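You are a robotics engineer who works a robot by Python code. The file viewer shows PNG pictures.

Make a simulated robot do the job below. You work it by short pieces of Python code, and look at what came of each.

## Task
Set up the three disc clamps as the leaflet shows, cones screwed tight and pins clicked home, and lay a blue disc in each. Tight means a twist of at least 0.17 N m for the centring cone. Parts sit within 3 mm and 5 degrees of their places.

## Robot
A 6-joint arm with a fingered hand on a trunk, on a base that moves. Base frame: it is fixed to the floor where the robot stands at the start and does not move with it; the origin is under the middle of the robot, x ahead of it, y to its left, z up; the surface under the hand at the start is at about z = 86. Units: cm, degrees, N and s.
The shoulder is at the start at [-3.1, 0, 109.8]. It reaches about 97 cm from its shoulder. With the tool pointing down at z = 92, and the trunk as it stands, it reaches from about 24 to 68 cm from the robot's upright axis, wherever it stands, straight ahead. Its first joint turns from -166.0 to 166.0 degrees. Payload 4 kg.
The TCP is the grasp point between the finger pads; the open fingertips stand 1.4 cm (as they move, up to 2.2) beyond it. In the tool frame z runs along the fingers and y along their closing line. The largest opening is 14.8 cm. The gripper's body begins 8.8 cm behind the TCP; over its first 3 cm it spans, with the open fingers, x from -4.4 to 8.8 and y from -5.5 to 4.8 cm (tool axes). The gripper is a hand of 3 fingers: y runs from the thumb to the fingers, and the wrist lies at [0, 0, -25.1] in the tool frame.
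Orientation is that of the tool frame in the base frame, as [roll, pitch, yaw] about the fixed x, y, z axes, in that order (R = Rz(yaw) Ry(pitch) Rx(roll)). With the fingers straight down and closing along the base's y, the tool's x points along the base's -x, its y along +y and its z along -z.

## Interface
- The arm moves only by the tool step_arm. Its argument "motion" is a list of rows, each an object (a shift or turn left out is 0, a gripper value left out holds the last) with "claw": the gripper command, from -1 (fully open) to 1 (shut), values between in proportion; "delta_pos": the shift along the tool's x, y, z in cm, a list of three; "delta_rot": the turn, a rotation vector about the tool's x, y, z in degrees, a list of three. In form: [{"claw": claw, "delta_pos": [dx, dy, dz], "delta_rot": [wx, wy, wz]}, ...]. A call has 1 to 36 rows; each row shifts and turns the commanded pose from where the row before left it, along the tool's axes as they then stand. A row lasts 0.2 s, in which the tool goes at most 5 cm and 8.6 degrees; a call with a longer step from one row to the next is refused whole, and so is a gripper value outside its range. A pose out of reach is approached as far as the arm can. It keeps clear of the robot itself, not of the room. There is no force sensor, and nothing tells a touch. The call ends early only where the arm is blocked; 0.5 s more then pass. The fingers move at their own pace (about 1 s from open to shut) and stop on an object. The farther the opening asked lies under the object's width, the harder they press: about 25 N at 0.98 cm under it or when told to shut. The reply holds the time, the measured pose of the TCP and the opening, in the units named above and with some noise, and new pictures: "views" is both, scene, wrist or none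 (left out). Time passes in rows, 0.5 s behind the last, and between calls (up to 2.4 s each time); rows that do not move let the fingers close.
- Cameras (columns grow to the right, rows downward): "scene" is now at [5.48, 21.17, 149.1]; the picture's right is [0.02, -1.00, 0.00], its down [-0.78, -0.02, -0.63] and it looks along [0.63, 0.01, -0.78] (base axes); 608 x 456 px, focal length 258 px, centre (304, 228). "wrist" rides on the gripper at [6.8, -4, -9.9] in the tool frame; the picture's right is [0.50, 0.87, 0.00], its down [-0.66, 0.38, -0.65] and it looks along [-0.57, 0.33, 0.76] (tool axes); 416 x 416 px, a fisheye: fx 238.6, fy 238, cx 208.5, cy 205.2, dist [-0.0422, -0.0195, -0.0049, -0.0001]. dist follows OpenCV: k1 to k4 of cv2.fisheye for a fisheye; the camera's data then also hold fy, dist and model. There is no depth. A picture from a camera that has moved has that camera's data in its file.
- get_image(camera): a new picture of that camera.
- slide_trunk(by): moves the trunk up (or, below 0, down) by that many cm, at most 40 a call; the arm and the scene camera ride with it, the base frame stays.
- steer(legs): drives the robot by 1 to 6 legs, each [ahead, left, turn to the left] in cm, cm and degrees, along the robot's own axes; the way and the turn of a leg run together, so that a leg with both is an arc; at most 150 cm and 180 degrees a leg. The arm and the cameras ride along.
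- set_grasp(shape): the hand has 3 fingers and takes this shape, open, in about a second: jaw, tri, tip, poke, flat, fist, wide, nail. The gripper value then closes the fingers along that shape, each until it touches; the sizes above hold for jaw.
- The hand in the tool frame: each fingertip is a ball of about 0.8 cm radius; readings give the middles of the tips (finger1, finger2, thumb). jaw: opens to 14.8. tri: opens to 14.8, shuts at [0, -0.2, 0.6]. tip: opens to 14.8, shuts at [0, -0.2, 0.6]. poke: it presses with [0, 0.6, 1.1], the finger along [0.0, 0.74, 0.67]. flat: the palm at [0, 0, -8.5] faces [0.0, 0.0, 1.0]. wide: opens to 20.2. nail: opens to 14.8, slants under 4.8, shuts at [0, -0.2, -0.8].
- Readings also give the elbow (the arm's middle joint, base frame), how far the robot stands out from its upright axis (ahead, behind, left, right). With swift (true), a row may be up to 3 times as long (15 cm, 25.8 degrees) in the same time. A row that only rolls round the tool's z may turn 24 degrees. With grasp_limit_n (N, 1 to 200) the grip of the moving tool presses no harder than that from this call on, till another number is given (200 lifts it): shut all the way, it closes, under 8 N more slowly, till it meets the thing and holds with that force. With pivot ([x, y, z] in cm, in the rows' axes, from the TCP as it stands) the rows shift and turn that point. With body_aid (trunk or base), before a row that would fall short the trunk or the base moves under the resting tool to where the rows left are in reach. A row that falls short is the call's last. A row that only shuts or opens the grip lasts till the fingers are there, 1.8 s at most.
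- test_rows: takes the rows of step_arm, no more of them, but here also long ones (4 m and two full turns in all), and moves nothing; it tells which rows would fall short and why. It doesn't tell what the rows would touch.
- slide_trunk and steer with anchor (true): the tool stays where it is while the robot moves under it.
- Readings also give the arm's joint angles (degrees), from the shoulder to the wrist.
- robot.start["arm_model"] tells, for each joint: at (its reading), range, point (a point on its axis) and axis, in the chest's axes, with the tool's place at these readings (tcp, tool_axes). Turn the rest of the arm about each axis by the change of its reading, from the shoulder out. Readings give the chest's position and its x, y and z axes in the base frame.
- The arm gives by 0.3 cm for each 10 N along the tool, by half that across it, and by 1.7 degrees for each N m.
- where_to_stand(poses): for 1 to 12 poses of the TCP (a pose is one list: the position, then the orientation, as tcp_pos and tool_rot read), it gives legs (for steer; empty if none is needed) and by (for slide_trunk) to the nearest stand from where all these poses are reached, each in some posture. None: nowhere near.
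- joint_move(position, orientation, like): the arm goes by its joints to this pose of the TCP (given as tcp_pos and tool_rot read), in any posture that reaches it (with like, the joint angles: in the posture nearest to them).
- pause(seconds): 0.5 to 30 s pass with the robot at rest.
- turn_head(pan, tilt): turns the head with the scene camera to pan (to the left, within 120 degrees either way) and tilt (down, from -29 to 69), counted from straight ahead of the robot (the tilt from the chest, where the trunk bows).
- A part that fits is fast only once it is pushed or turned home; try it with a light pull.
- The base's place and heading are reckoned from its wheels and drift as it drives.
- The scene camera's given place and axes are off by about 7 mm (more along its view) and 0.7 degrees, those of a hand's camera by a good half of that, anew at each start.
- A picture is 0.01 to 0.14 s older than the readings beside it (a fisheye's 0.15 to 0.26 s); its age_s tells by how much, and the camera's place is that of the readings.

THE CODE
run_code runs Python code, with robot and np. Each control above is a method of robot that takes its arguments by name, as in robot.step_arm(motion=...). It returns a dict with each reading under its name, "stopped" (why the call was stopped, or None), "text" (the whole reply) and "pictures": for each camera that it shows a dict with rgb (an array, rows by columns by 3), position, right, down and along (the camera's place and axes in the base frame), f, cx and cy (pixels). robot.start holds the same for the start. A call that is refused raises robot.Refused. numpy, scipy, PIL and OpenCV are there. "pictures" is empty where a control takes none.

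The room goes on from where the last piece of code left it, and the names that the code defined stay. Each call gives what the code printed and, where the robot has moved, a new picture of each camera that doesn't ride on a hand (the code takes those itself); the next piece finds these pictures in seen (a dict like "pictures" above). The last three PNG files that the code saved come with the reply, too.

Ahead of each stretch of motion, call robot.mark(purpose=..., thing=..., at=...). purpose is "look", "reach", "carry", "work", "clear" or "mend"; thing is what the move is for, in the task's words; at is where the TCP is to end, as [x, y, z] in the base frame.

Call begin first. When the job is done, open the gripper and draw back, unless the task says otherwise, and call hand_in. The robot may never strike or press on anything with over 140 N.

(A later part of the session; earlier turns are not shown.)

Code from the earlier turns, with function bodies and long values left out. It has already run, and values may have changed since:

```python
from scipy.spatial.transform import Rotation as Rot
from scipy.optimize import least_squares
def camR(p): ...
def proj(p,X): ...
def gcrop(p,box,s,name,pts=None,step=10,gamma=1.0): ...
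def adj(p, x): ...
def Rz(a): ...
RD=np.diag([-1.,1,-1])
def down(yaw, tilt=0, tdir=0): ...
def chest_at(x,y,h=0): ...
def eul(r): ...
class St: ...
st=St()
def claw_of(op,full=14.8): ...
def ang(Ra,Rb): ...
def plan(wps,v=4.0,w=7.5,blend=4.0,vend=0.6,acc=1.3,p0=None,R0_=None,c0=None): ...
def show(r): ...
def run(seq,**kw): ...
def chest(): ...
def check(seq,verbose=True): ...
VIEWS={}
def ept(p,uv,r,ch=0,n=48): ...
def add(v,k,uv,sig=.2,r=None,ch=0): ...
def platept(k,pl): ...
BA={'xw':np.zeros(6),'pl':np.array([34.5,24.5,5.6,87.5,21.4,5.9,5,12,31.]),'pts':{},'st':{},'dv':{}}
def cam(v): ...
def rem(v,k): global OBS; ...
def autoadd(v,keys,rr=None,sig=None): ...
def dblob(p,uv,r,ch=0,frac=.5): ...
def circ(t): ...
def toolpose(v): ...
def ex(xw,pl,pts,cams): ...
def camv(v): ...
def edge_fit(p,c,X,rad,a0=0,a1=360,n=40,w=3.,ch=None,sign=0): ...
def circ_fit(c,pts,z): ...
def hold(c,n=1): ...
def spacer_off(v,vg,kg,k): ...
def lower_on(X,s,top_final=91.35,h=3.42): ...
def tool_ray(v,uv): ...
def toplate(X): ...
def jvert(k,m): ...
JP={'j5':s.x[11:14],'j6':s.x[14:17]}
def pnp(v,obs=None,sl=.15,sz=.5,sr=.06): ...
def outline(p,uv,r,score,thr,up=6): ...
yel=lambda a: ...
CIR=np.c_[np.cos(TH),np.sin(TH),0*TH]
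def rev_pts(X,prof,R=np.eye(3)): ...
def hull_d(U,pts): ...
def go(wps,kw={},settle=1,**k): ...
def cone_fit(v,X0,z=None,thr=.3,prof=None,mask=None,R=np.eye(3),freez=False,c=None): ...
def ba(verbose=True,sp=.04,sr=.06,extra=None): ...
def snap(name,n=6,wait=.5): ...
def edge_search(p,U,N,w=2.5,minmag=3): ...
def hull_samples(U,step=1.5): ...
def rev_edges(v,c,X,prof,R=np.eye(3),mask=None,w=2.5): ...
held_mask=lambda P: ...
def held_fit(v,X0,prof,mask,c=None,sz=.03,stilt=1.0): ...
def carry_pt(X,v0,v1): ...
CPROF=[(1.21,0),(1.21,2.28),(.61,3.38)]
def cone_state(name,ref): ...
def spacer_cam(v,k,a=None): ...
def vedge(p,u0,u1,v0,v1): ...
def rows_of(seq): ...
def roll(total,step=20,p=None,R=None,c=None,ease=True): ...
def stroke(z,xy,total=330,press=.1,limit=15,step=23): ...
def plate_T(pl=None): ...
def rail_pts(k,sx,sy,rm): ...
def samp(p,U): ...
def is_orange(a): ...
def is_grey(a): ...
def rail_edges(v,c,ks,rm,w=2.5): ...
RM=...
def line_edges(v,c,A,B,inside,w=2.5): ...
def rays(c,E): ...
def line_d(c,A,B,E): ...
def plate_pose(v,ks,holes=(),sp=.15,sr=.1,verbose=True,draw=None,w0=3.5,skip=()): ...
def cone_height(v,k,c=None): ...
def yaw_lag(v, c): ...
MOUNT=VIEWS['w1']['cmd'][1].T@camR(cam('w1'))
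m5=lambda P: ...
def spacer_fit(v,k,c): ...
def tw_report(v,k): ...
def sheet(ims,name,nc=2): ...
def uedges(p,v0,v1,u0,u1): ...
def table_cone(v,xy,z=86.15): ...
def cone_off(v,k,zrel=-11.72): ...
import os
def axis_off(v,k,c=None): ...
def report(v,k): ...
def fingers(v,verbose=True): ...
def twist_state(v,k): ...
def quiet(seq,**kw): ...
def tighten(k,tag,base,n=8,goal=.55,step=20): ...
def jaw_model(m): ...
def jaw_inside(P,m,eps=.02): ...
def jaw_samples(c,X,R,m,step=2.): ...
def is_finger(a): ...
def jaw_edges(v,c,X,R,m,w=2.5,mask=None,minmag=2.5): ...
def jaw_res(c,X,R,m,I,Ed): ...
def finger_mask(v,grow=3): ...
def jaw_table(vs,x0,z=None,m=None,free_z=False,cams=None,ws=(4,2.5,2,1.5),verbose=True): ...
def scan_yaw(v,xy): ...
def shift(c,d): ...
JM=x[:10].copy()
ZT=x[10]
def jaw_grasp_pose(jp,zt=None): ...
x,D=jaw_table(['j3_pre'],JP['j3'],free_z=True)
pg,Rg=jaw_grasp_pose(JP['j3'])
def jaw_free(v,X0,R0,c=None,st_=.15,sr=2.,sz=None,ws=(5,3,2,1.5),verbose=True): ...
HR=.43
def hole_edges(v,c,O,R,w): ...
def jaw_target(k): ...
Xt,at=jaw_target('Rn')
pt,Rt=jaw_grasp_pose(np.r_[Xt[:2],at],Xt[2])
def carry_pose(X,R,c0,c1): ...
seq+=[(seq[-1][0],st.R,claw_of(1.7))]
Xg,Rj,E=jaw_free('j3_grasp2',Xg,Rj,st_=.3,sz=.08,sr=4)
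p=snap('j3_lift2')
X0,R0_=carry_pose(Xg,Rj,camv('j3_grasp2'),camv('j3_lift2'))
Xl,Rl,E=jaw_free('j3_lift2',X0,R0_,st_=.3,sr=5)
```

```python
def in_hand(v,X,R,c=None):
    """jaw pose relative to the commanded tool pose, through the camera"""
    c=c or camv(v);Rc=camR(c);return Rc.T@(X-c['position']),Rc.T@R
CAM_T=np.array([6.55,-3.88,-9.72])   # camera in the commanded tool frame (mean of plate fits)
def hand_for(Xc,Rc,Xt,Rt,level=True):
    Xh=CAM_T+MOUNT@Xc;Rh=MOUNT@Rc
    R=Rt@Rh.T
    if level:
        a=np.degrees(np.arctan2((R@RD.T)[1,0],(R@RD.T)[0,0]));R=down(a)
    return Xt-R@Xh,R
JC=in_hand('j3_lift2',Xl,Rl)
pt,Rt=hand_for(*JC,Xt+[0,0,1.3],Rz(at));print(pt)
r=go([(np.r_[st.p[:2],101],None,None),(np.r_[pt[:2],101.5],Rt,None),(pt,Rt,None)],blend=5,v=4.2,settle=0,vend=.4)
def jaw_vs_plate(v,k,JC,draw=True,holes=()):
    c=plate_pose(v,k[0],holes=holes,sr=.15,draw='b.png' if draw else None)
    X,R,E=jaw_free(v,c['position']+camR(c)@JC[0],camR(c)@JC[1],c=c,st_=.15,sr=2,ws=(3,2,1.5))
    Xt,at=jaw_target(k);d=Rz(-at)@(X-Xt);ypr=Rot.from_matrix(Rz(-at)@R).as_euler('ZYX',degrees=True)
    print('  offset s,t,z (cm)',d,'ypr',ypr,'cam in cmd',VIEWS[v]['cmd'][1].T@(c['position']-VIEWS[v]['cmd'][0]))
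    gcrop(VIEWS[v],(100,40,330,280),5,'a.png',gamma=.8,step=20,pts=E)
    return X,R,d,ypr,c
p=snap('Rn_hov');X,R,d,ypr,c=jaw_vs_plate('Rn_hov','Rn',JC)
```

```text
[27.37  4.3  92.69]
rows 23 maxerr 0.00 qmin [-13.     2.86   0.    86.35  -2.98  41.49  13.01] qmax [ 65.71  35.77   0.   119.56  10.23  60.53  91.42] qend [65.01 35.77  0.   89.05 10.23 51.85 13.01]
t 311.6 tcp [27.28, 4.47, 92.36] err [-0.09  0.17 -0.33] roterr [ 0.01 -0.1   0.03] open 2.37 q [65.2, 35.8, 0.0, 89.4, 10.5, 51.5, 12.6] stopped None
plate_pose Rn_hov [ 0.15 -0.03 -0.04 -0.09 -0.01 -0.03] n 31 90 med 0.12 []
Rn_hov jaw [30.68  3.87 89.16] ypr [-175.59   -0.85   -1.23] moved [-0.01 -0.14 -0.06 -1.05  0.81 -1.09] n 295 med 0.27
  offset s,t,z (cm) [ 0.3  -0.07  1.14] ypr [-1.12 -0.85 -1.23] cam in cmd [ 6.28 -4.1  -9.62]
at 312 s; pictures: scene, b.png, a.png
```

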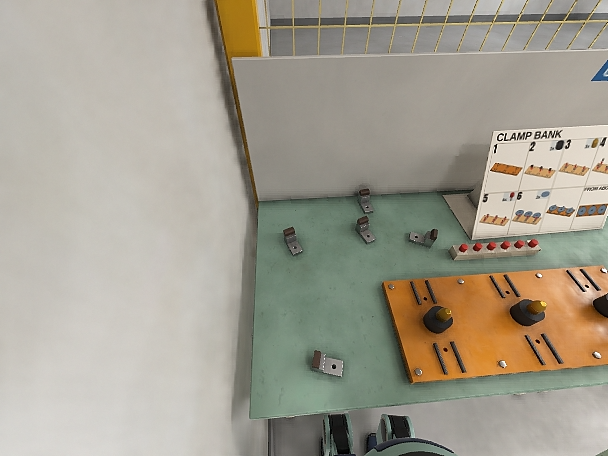

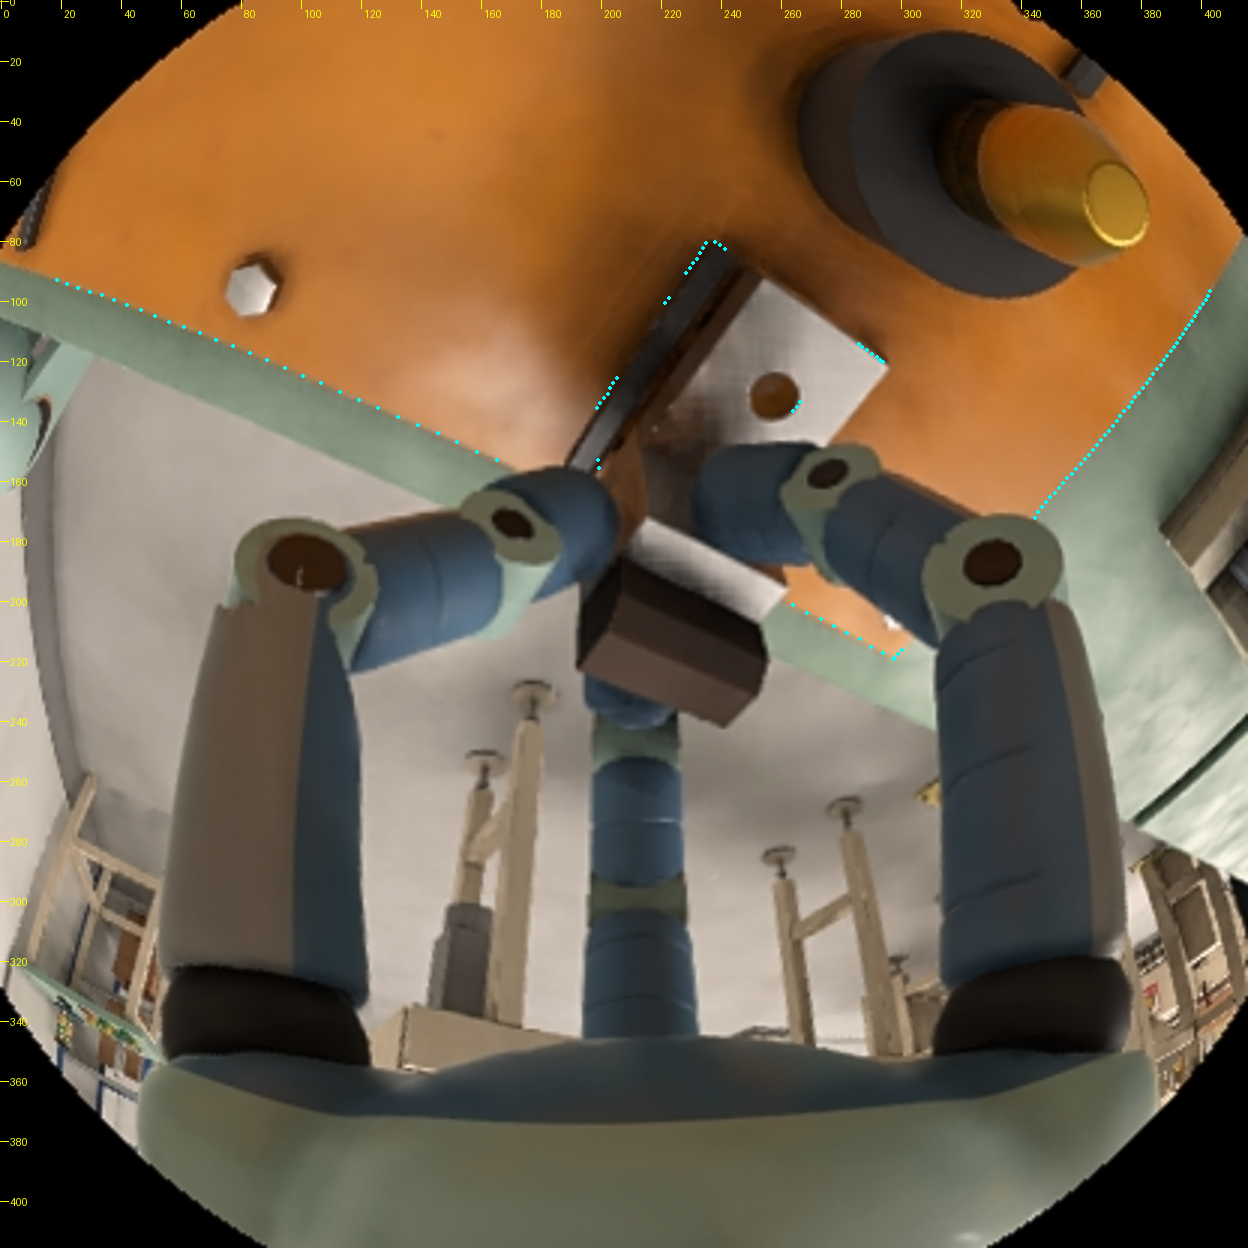

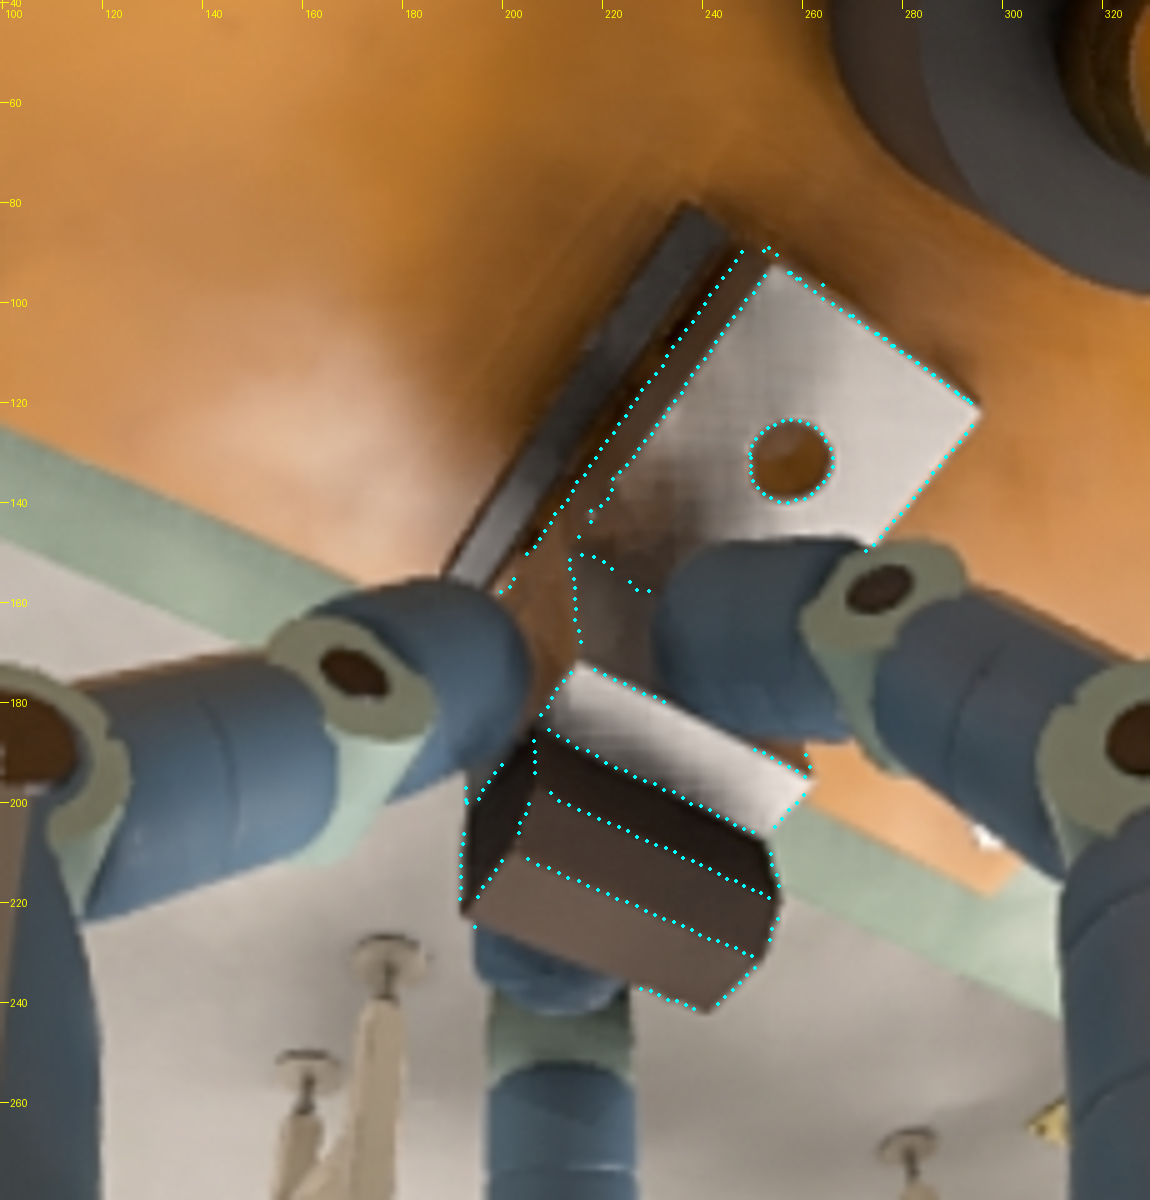

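```python
def is_orange(a): return (a[:,0]>1.9*a[:,2])&(a[:,0]>1.3*a[:,1])&(a[:,0]>30)
def rail_edges(v,c,ks,rm,w=2.5,occl=None):
    p=VIEWS[v];out=[]
    for k in ks:
        for sx in(-1,1):
            for sy in(-1,1):
                U=proj(c,rail_pts(k,sx,sy,rm));P,N=hull_samples(U,2.)
                m=(P.min(1)>5)&(P.max(1)<410)&(np.hypot(*(P-208).T)<235)
                if occl is not None: m&=occl(P)
                P,N=P[m],N[m]
                if len(P)<4: continue
                E,ok=edge_search(p,P,N,w,minmag=3)
                a=samp(p,E+2*N);b=samp(p,E-2.5*N)
                ok&=is_orange(a)&(b[:,0]<1.6*b[:,2]+8)&(b[:,2]<1.12*b[:,0]+4)&(b[:,1]<1.06*b[:,0]+3)
                if ok.sum()>4: out.append(((k,sx,sy),E[ok]))
    return out
ZC=91.61
def plate_pose(v,ks,holes=(),sp=.15,sr=.1,verbose=True,draw=None,w0=3.5,cones='',occl=None,x0=None):
    c0=cam(v);x=np.zeros(6) if x0 is None else np.array(x0,float);o,R=plate_T();hx,hy=BA['pl'][7:9];fm=finger_mask(v,2)
    oc=fm if occl is None else (lambda P:fm(P)&occl(P))
    C=[o+R@[a*hx,b*hy,0] for a,b in((-1,-1),(1,-1),(1,1),(-1,1))];INS=[R@a for a in([0,1,0],[-1,0,0],[0,-1,0],[1,0,0])]
    def mk(x):
        c=adj(c0,np.r_[0,0,0,x[3:]]);c['position']=c0['position']+x[:3];return c
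    inside=lambda P:(P.min(1)>5)&(P.max(1)<410)&(np.hypot(*(P-208).T)<232)&oc(P)
    for it in range(4):
        c=mk(x);w=w0 if it<2 else 2.
        RE=rail_edges(v,c,ks,RM,w,oc)
        LE=[(C[i],C[(i+1)%4],line_edges(v,c,C[i],C[(i+1)%4],INS[i],w)) for i in range(4) if (c['position']-C[i])@INS[i]>0]
        LE=[l for l in LE if len(l[2])>3]
        HE=[]
        for k in holes:
            X=platept(k,BA['pl']);uv=proj(c,X);u=dblob(VIEWS[v],uv,int(238*.45/np.linalg.norm(X-c['position'])+3.5));HE.append((X,u))
        CE=[]
        for k in cones:
            Xc=np.r_[platept('stud'+k,BA['pl'])[:2],ZC];E=rev_edges(v,c,Xc,CPROF,mask=inside,w=w*1.5)
            if len(E)>10: CE.append((Xc,E))
        def f(x):
            c=mk(x);r=[hull_d(proj(c,rail_pts(*k,RM)),E)/1.2 for k,E in RE]+[line_d(c,A,B,E)/1.0 for A,B,E in LE]+[(proj(c,X)-u)/.2 for X,u in HE]+[hull_d(proj(c,rev_pts(X,CPROF)),E)/3. for X,E in CE]
            return np.concatenate(r+[x[:3]/sp,x[3:]/sr])
        s=least_squares(f,x,loss='cauchy',f_scale=.7);x=s.x
    if verbose:
        sg=np.sqrt(np.diag(np.linalg.inv(s.jac.T@s.jac)))
        print('plate_pose',v,x,'+-',sg[:3],'n',sum(len(E) for k,E in RE),sum(len(l[2]) for l in LE),sum(len(E) for X,E in CE),'med %.2f'%np.median(np.abs(s.fun)),[proj(mk(x),X)-u for X,u in HE])
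    if draw: gcrop(VIEWS[v],(0,0,416,300),3,draw,pts=np.vstack([E for k,E in RE]+[l[2] for l in LE]+[u[None] for X,u in HE]+[E for X,E in CE]),step=20,gamma=.8)
    return mk(x)
def jaw_occl(c,X,R,grow=1.):
    V=jaw_model(JM).reshape(-1,3);parts=[V[V[:,2]<=JM[5]+.01],V[V[:,0]>=JM[1]-.01]];Us=[proj(c,X+P@R.T) for P in parts]
    return lambda P:np.all([hull_d(U,P)>grow for U in Us],0)
def jaw_vs_plate(v,k,JC,draw=True,holes=(),ws=(3,2,1.5)):
    c0=cam(v);X,R,E=jaw_free(v,c0['position']+camR(c0)@JC[0],camR(c0)@JC[1],c=c0,st_=.15,sr=2,ws=ws,verbose=False)
    c=plate_pose(v,k[0],holes=holes,sr=.12,sp=.2,draw='b.png' if draw else None,cones=k[0],occl=jaw_occl(c0,X,R,2))
    X,R=carry_pose(X,R,c0,c)
    Xt,at=jaw_target(k);d=Rz(-at)@(X-Xt);ypr=Rot.from_matrix(Rz(-at)@R).as_euler('ZYX',degrees=True)
    print('  offset s,t,z (cm)',d,'ypr',ypr,'cam in cmd',VIEWS[v]['cmd'][1].T@(c['position']-VIEWS[v]['cmd'][0]))
    gcrop(VIEWS[v],(140,60,330,260),5,'a.png',gamma=.7,step=20,pts=E)
    return X,R,d,ypr,c
X,R,d,ypr,c=jaw_vs_plate('Rn_hov','Rn',JC);os.remove('a.png')
```

```text
plate_pose Rn_hov [ 0.11 -0.04 -0.05 -0.01 -0.    0.02] +- [0.03 0.03 0.03] n 50 90 125 med 0.15 []
  offset s,t,z (cm) [ 0.31 -0.08  1.14] ypr [-1.14 -0.76 -1.24] cam in cmd [ 6.25 -4.1  -9.62]
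at 312 s; pictures: b.png
```

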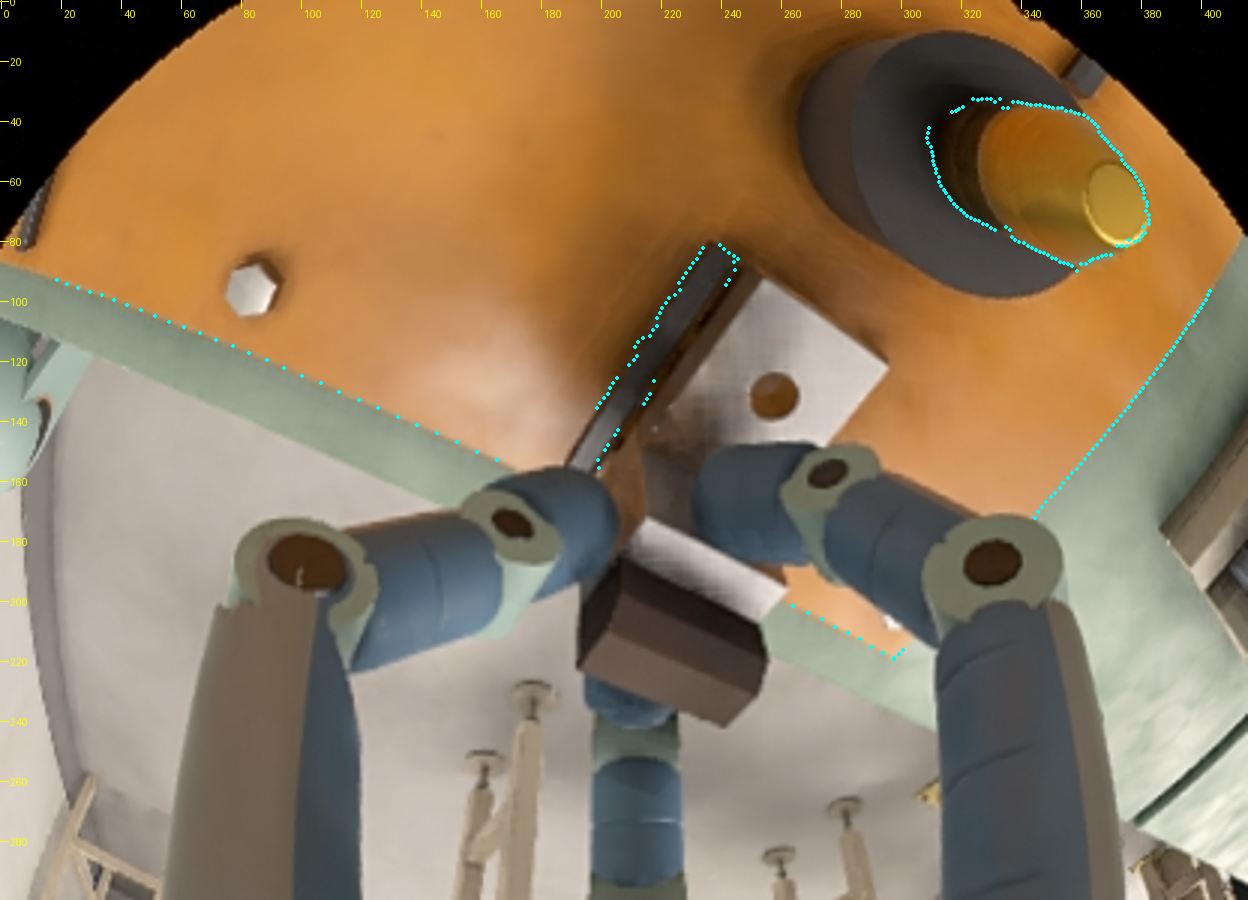

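```python
def jaw_corr(X,R,d,ypr,k,z,gain=1.):
    Xt,at=jaw_target(k);Q=Rz(-ypr[0]*gain);Xn=X+Rz(at)@np.r_[-d[:2]*gain,z-d[2]]
    return Xn+Q@(st.p-X),Q@st.R
p1,R1=jaw_corr(X,R,d,ypr,'Rn',.55)
r=run([((st.p+p1)/2*[0,0,1]+p1*[1,1,0],R1,st.claw),(p1,R1,st.claw)])
JC=in_hand('Rn_hov',X,R,c)
p=snap('Rn_lo');X,R,d,ypr,c=jaw_vs_plate('Rn_lo','Rn',JC,draw=False)
if abs(d[1])<.15 and abs(d[0])<.2 and abs(ypr[0])<1:
    p1,R1=jaw_corr(X,R,d,ypr,'Rn',-.08)
    r=run([(p1+[0,0,.45],R1,st.claw),(p1+[0,0,.22],R1,st.claw),(p1,R1,st.claw)])
    JC=in_hand('Rn_lo',X,R,c)
    p=snap('Rn_seat');X,R,d,ypr,c=jaw_vs_plate('Rn_seat','Rn',JC)
```

```text
t 313.0 tcp [27.7, 4.24, 91.97] err [ 0.02  0.05 -0.13] roterr [ 0.01 -0.1   0.08] open 2.34 q [64.8, 36.5, 0.0, 88.8, 10.4, 51.4, 11.9] stopped None
plate_pose Rn_lo [ 0.07 -0.03 -0.08 -0.01  0.03 -0.01] +- [0.03 0.03 0.02] n 43 87 137 med 0.13 []
  offset s,t,z (cm) [-0.03  0.1   0.61] ypr [-0.04 -0.73 -1.  ] cam in cmd [ 6.29 -4.01 -9.68]
t 314.6 tcp [27.54, 4.38, 91.28] err [-0.1   0.1  -0.13] roterr [ 0.02 -0.2  -0.06] open 2.32 q [64.8, 36.9, 0.0, 89.3, 10.6, 50.4, 11.7] stopped None
plate_pose Rn_seat [-0.04 -0.   -0.1   0.02 -0.02  0.09] +- [0.03 0.03 0.03] n 48 84 132 med 0.12 []
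  offset s,t,z (cm) [ 0.02 -0.    0.02] ypr [ 0.04  0.16 -0.29] cam in cmd [ 6.23 -4.04 -9.72]
at 315 s; pictures: scene, b.png, a.png
```

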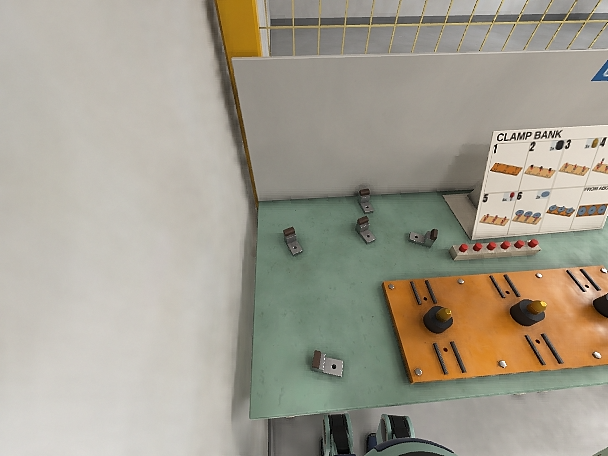

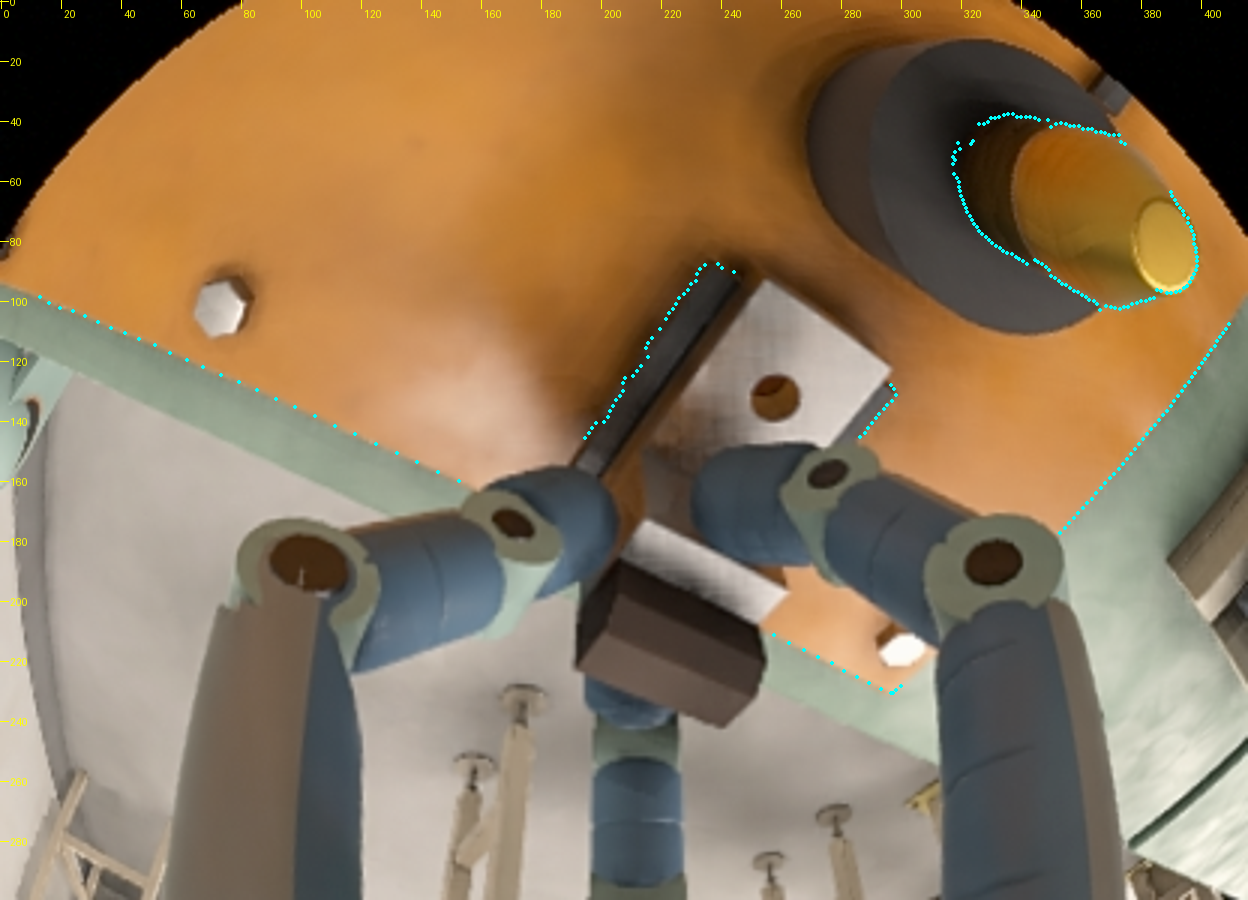

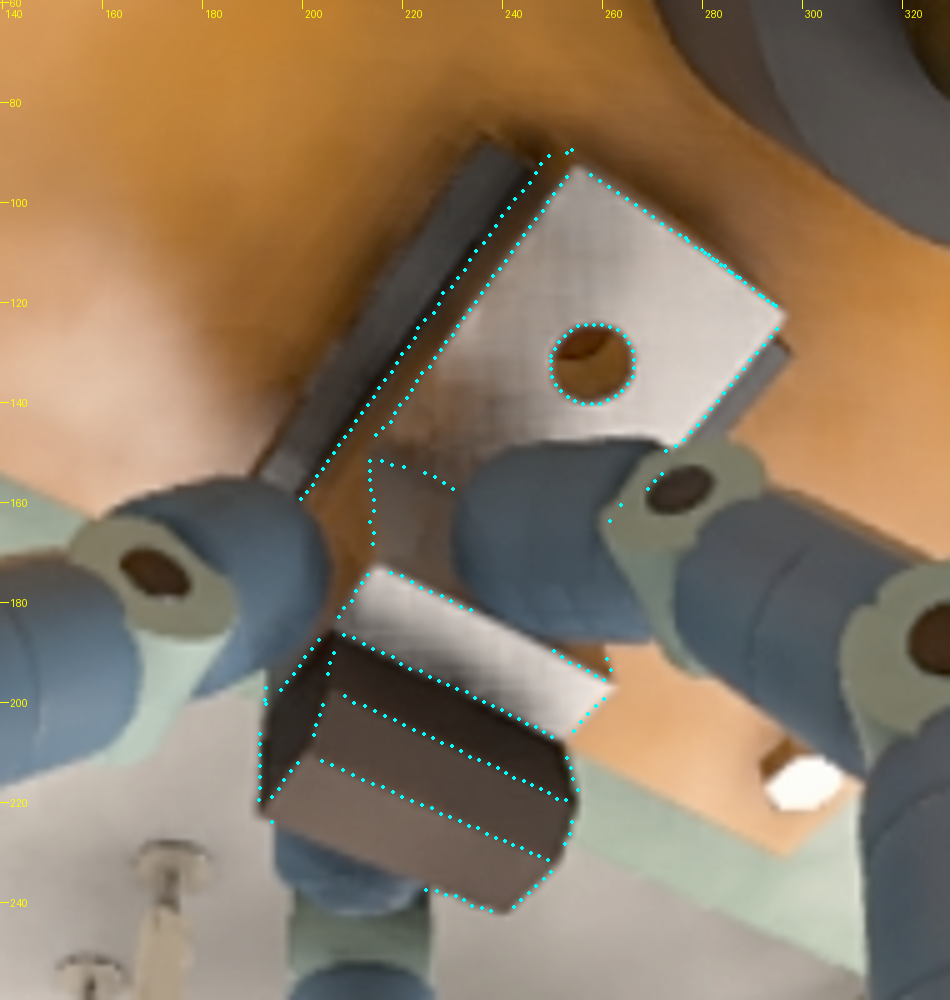

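```python
def jaw_grasp_pose(jp,zt=None):
    zt=ZT if zt is None else zt
    return np.r_[jp[:2],zt]+Rz(jp[2])@[(JM[1]+JM[4])/2,-.5,3.25],down(jp[2])
def jaw_release(k,name):
    robot.mark(purpose='clear',thing=name,at=[st.p[0],st.p[1],100])
    quiet([(st.p,st.R,claw_of(2.9)),(st.p,st.R,claw_of(4.5))])
    v=k+'_rel';snap(v,wait=0);return jaw_vs_plate(v,k,JC,draw=False)
def jaw_reach(j,name,via=(),ztop=100.5):
    pg,Rg=jaw_grasp_pose(JP[j]);robot.mark(purpose='reach',thing=name,at=list(pg))
    go([(np.r_[st.p[:2],ztop],None,None)]+list(via)+[(np.r_[pg[:2],ztop],Rg,None),(np.r_[pg[:2],94.3],Rg,claw_of(4.6))],blend=4,v=4.5,w=8,settle=0)
    v=j+'_pre';p=snap(v);x,D=jaw_table([v],JP[j],free_z=True);JP[j]=x[:3].copy()
    gcrop(p,(0,0,416,330),3,'b.png',gamma=.8,step=20,pts=D[v][1]);return x
JC=in_hand('Rn_seat',X,R,c);JC0=JC
_=jaw_release('Rn','jaw 1')
x=jaw_reach('j6','jaw 2')
```

```text
plate_pose Rn_rel [-0.02 -0.03 -0.12 -0.03 -0.    0.03] +- [0.03 0.02 0.02] n 48 77 130 med 0.13 []
  offset s,t,z (cm) [-0.    0.03 -0.01] ypr [ 0.38  0.74 -0.24] cam in cmd [ 6.24 -4.01 -9.69]
rows 17 maxerr 0.00 qmin [14.92 19.47  0.   86.24  2.74 51.95  4.23] qmax [65.18 35.95  0.   97.41 10.2  59.94 13.22] qend [14.92 28.97  0.   89.83  2.86 52.65  4.36]
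t 320.3 tcp [56.23, 40.76, 94.1] err [-0.05 -0.04 -0.2 ] roterr [-0.2  -0.25  0.16] open 4.58 q [15.0, 28.7, 0.0, 90.5, 2.7, 52.0, 4.3] stopped None
['j6_pre'] [  58.02   43.68 -110.95   86.04] n 274 med 0.24
at 321 s; pictures: scene, a.png, b.png
```

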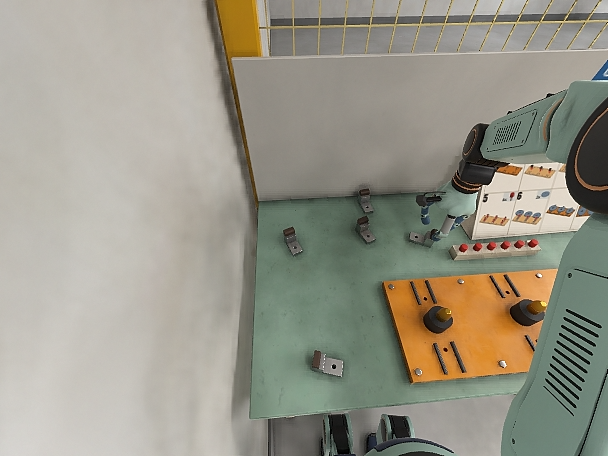

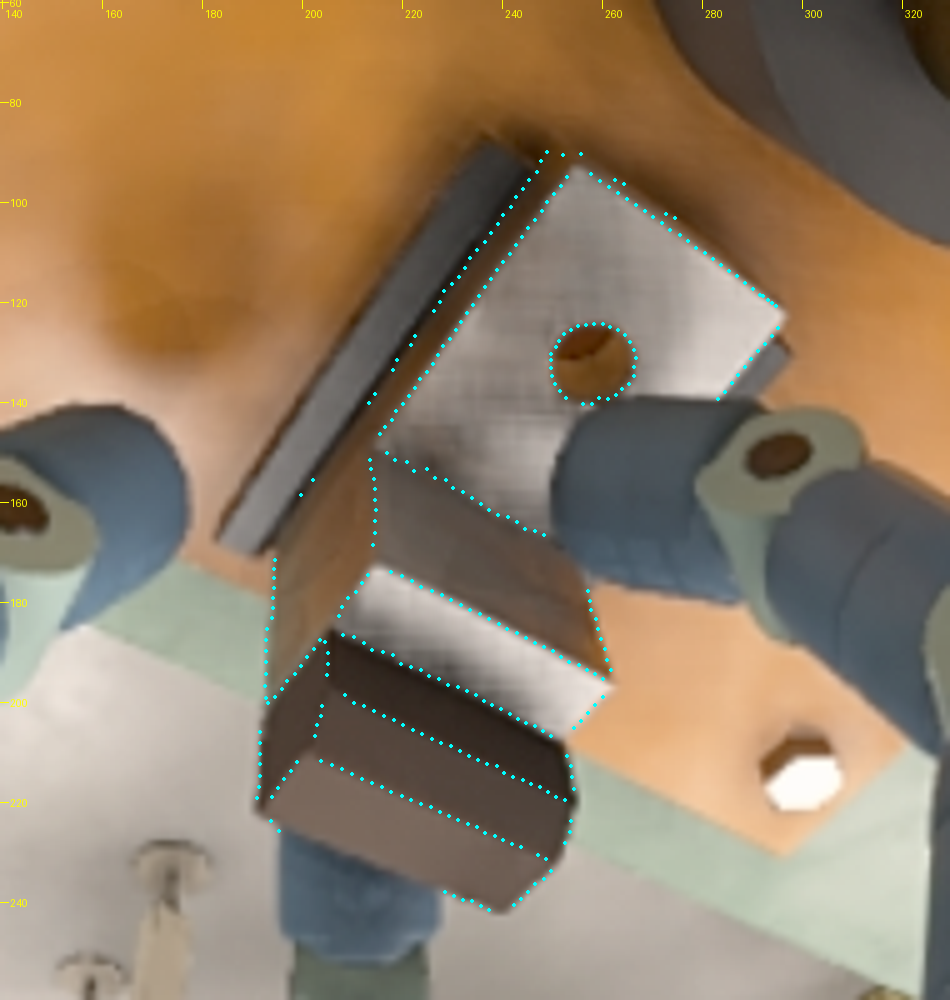

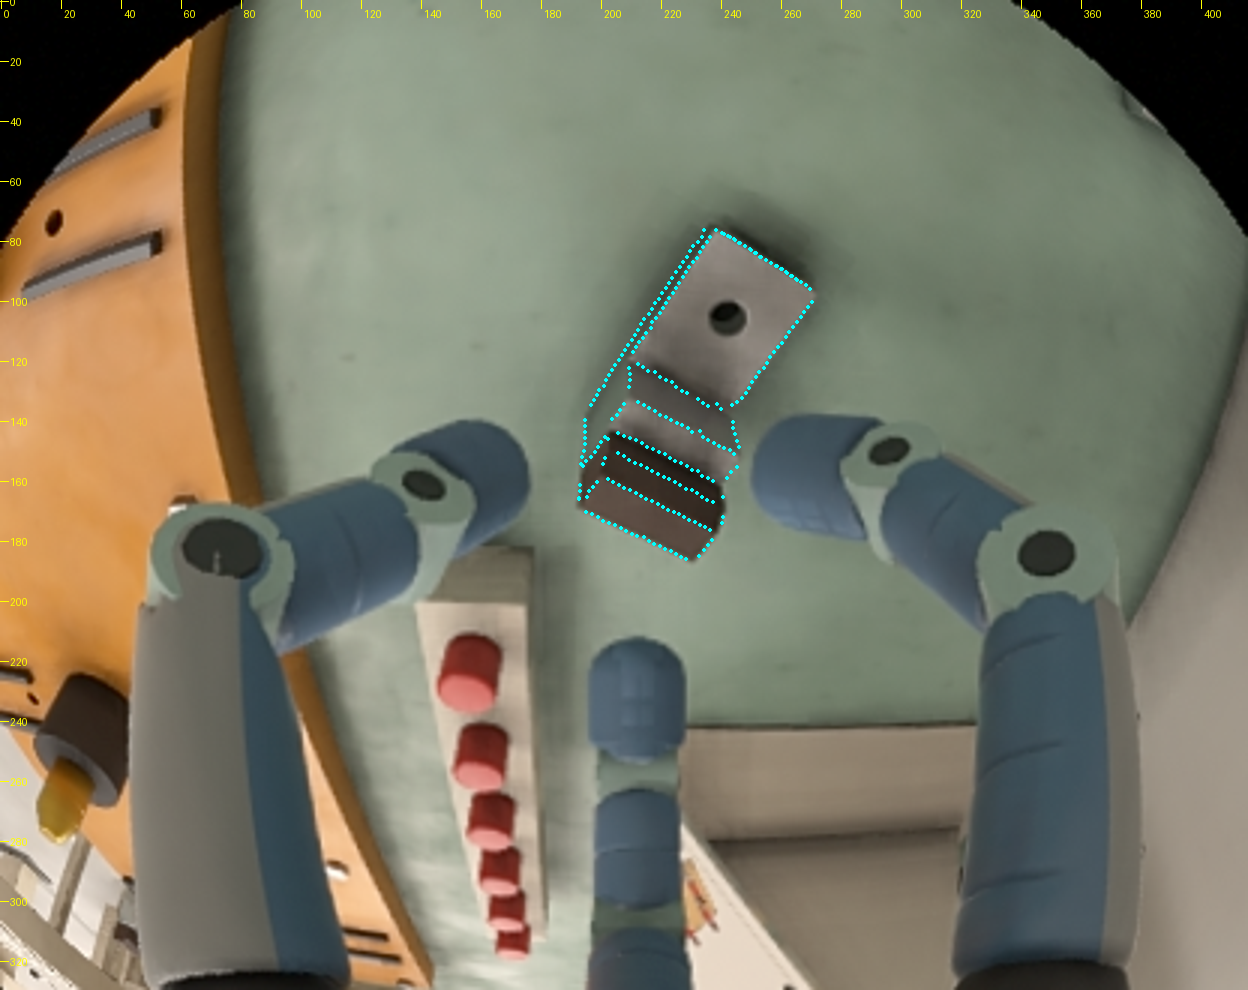

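```python
def jaw_grip(j):
    pg,Rg=jaw_grasp_pose(JP[j]);e=np.array(st.r['tcp_pos'])-st.p
    seq=plan([(pg-np.r_[e[:2]*.5,0],Rg,claw_of(4.4))],v=2.2);assert check(seq,False)
    seq+=[(seq[-1][0],Rg,claw_of(3.2)),(seq[-1][0],Rg,claw_of(1.7))]
    run(seq);v=j+'_grasp';p=snap(v,wait=0);print(p['tips'].tolist())
    c=cam(v);X,R,E=jaw_free(v,c['position']+camR(c)@JC0[0],camR(c)@JC0[1],c=c,st_=.3,sr=3);print('in tool',p['R'].T@(X-p['tcp']))
    gcrop(p,(140,60,330,260),4,'c.png',gamma=.7,step=20,pts=E)
    assert 2.0<st.r['opening']<2.9
    return in_hand(v,X,R,c)
def jaw_carry(k,name,JC,via=(),ztop=101,v=4.2,w=8,kw={}):
    Xt,at=jaw_target(k);pt,Rt=hand_for(*JC,Xt+[0,0,1.25],Rz(at))
    robot.mark(purpose='carry',thing=name,at=list(pt-[0,0,1.25]))
    go([(np.r_[st.p[:2],ztop],None,None)]+list(via)+[(np.r_[pt[:2],ztop],Rt,None),(pt,Rt,None)],blend=4.5,v=v,w=w,settle=0,vend=.4,kw=kw)
    snap(k+'_hov');return jaw_vs_plate(k+'_hov',k,JC,ws=(5,3,2,1.5))
def jaw_seat(k,X,R,d,ypr,c):
    global JC
    JC=in_hand(k+'_hov',X,R,c)
    assert abs(ypr[1])<3 and abs(ypr[2])<3.5 and abs(d[0])<.7 and abs(d[1])<.7
    p1,R1=jaw_corr(X,R,d,ypr,k,.55)
    quiet([((st.p+p1)/2*[0,0,1]+p1*[1,1,0],R1,st.claw),(p1,R1,st.claw)])
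    snap(k+'_lo');X,R,d,ypr,c=jaw_vs_plate(k+'_lo',k,JC,draw=False)
    assert abs(d[1])<.2 and abs(d[0])<.25 and abs(ypr[0])<1.2
    p1,R1=jaw_corr(X,R,d,ypr,k,-.08)
    quiet([(p1+[0,0,.5],R1,st.claw),(p1+[0,0,.24],R1,st.claw),(p1,R1,st.claw)])
    JC=in_hand(k+'_lo',X,R,c)
    snap(k+'_seat');out=jaw_vs_plate(k+'_seat',k,JC);JC=in_hand(k+'_seat',out[0],out[1],out[4]);return out
JC=jaw_grip('j6')
out=jaw_carry('Mn','jaw 2',JC)
out=jaw_seat('Mn',*out)
```

```text
t 323.6 tcp [56.31, 40.67, 89.24] err [-0.08 -0.11 -0.13] roterr [-0.2  -0.24  0.25] open 3.04 q [14.7, 33.2, 0.0, 91.7, 3.0, 46.3, 4.2] stopped None
[[1.7, 0.73, 0.31], [-1.7, 0.49, 0.31], [0.06, -1.5, 0.23]]
j6_grasp jaw [58.1  43.45 86.03] ypr [-110.52    0.89    1.45] moved [-0.18 -0.17 -0.04  0.5  -1.75  1.54] n 231 med 0.40
in tool [3.24 0.68 3.2 ]
Traceback (most recent call last):
  File "code87", line 28, in <module>
    JC=jaw_grip('j6')
  File "code87", line 9, in jaw_grip
    assert 2.0<st.r['opening']<2.9
           ^^^^^^^^^^^^^^^^^^^^^^^
AssertionError
at 324 s; pictures: scene, c.png
```

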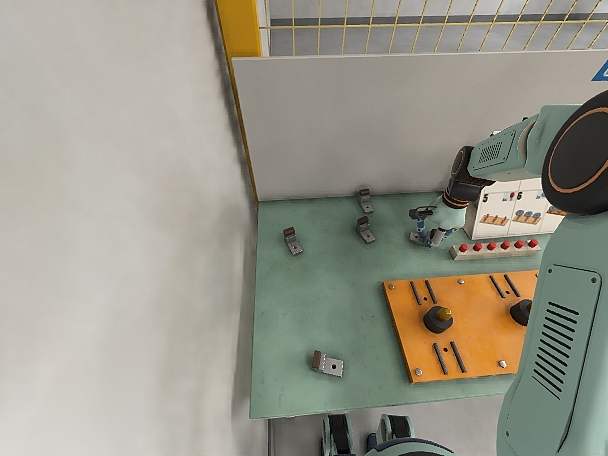

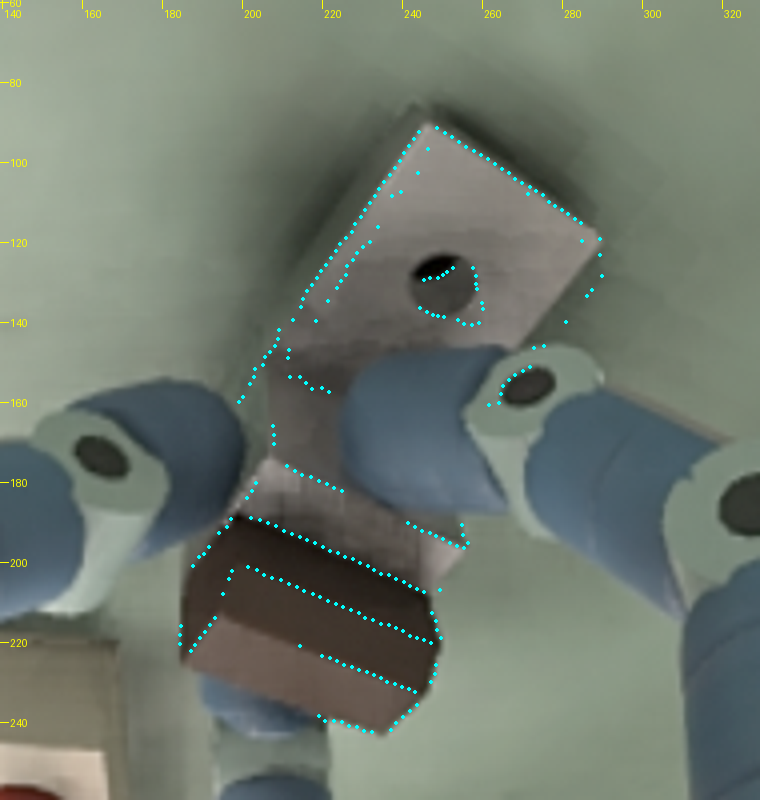

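```python
def jaw_multi(v,JC,c=None,verbose=True):
    c=c or cam(v);X0=c['position']+camR(c)@JC[0];R0=camR(c)@JC[1];M=finger_mask(v);best=[]
    for dt in (-.45,-.3,-.15,0,.15,.3):
        for da in (-3,0,3):
            R=Rz(da)@R0;Xs=X0+R0@[3.3,dt,0]-R@[3.3,0,0]
            I,Ed=jaw_edges(v,c,Xs,R,JM,2.,M,minmag=6)
            best.append((float((np.abs(jaw_res(c,Xs,R,JM,I,Ed))<1.2).sum()) if len(I) else 0.,dt,da,Xs,R))
    best.sort(key=lambda b:-b[0])
    if verbose: print('starts',[b[:3] for b in best[:3]])
    return jaw_free(v,best[0][3],best[0][4],c=c,st_=.2,sr=3,ws=(3.5,2.5,2,1.5),verbose=verbose)
p=snap('j6_grasp');print(p['tips'].tolist(),st.r['opening'])
X,R,E=jaw_multi('j6_grasp',JC0);print('in tool',p['R'].T@(X-p['tcp']))
gcrop(p,(100,60,330,280),4,'c.png',gamma=.7,step=20,pts=E)
JC=in_hand('j6_grasp',X,R,cam('j6_grasp'))
```

```text
[[1.7, 0.73, 0.31], [-1.7, 0.49, 0.31], [0.06, -1.5, 0.23]] 3.01
starts [(95.0, -0.45, 0), (79.0, -0.15, 0), (77.0, -0.3, 3)]
j6_grasp jaw [57.78 43.76 86.3 ] ypr [-111.3     0.33   -2.69] moved [-0.1  -0.04  0.21  1.5   2.3   0.78] n 285 med 0.28
in tool [3.41 0.27 2.94]
at 324 s; pictures: scene, c.png
```

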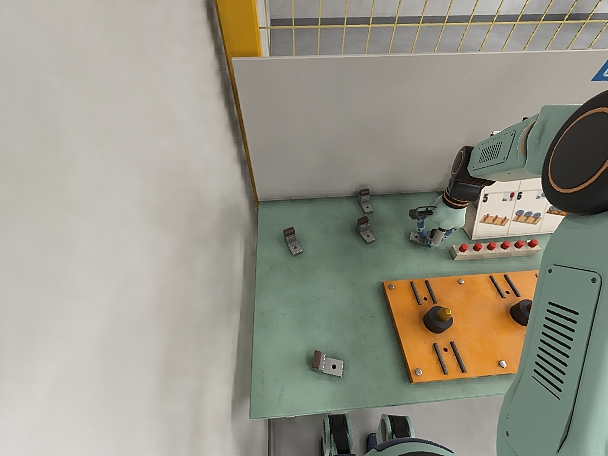

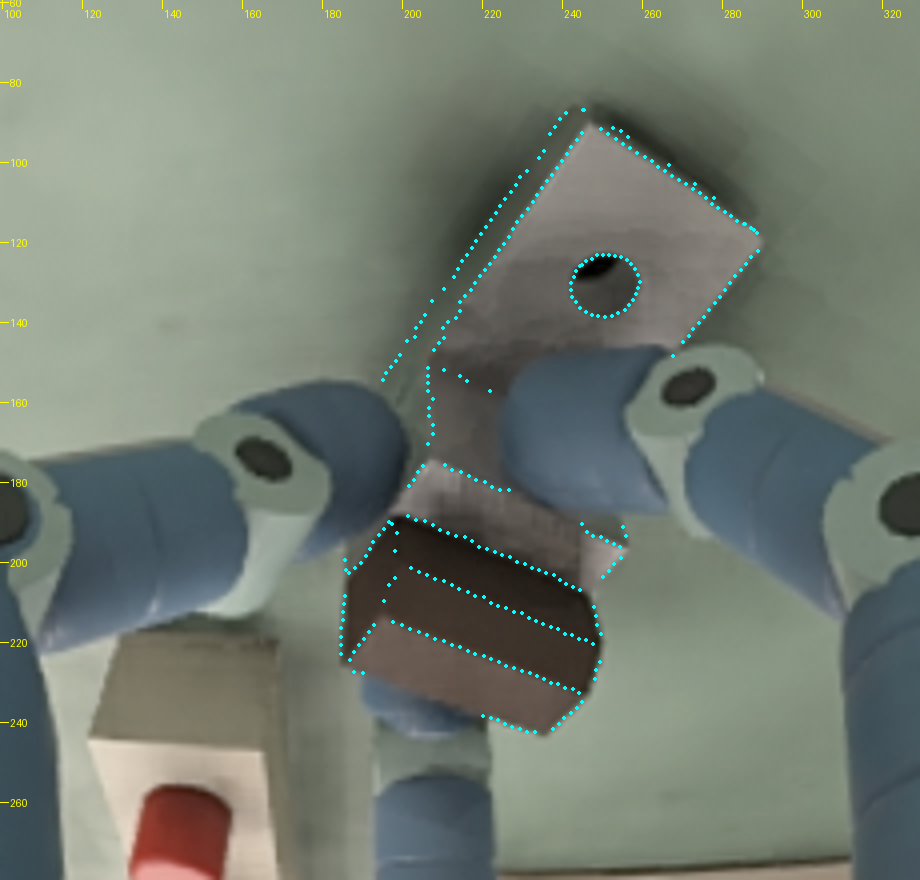

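```python
def jaw_vs_plate(v,k,JC,draw=True,holes=(),ws=(3,2,1.5),multi=False):
    c0=cam(v)
    if multi: X,R,E=jaw_multi(v,JC,c0,verbose=False)
    else: X,R,E=jaw_free(v,c0['position']+camR(c0)@JC[0],camR(c0)@JC[1],c=c0,st_=.15,sr=2,ws=ws,verbose=False)
    c=plate_pose(v,k[0],holes=holes,sr=.12,sp=.2,draw='b.png' if draw else None,cones=k[0],occl=jaw_occl(c0,X,R,2))
    X,R=carry_pose(X,R,c0,c)
    Xt,at=jaw_target(k);d=Rz(-at)@(X-Xt);ypr=Rot.from_matrix(Rz(-at)@R).as_euler('ZYX',degrees=True)
    print('  offset s,t,z (cm)',d,'ypr',ypr,'cam in cmd',VIEWS[v]['cmd'][1].T@(c['position']-VIEWS[v]['cmd'][0]))
    gcrop(VIEWS[v],(140,60,330,260),5,'a.png',gamma=.7,step=20,pts=E)
    return X,R,d,ypr,c
def jaw_carry(k,name,JC,via=(),ztop=101,v=4.2,w=8,kw={}):
    Xt,at=jaw_target(k);pt,Rt=hand_for(*JC,Xt+[0,0,1.35],Rz(at))
    robot.mark(purpose='carry',thing=name,at=list(pt-[0,0,1.35]))
    go([(np.r_[st.p[:2],ztop],None,None)]+list(via)+[(np.r_[pt[:2],ztop],Rt,None),(pt,Rt,None)],blend=4.5,v=v,w=w,settle=0,vend=.4,kw=kw)
    snap(k+'_hov');return jaw_vs_plate(k+'_hov',k,JC,multi=True)
def jaw_grip(j):
    pg,Rg=jaw_grasp_pose(JP[j]);e=np.array(st.r['tcp_pos'])-st.p
    seq=plan([(pg-np.r_[e[:2]*.5,0],Rg,claw_of(4.4))],v=2.2);assert check(seq,False)
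    seq+=[(seq[-1][0],Rg,claw_of(3.2)),(seq[-1][0],Rg,claw_of(1.7))]
    run(seq);v=j+'_grasp';p=snap(v,wait=0);print(p['tips'].tolist())
    c=cam(v);X,R,E=jaw_multi(v,JC0);h=p['R'].T@(X-p['tcp']);print('in tool',h)
    gcrop(p,(140,60,330,260),4,'c.png',gamma=.7,step=20,pts=E)
    assert 2.0<st.r['opening']<3.3 and abs(h[0]-3.35)<.3 and -.1<h[1]<.9
    return in_hand(v,X,R,c)
out=jaw_carry('Mn','jaw 2',JC)
```

```text
rows 17 maxerr 0.00 qmin [14.77  3.87  0.   88.61  2.78 34.24  3.92] qmax [ 54.83  32.33   0.   128.2   12.82  59.03  22.47] qend [ 54.05  12.99   0.   128.2   12.82  34.24  19.64]
t 328.0 tcp [25.27, 24.95, 92.29] err [-0.17  0.09 -0.23] roterr [ 0.02 -0.2   0.12] open 2.83 q [54.3, 13.0, 0.0, 128.4, 13.2, 34.0, 19.0] stopped None
plate_pose Mn_hov [-0.03 -0.03  0.1   0.1  -0.03  0.09] +- [0.06 0.04 0.05] n 45 41 131 med 0.14 []
  offset s,t,z (cm) [ 0.32 -0.08  1.22] ypr [ 0.31  0.2  -2.9 ] cam in cmd [ 6.21 -4.06 -9.67]
at 328 s; pictures: scene, b.png, a.png
```

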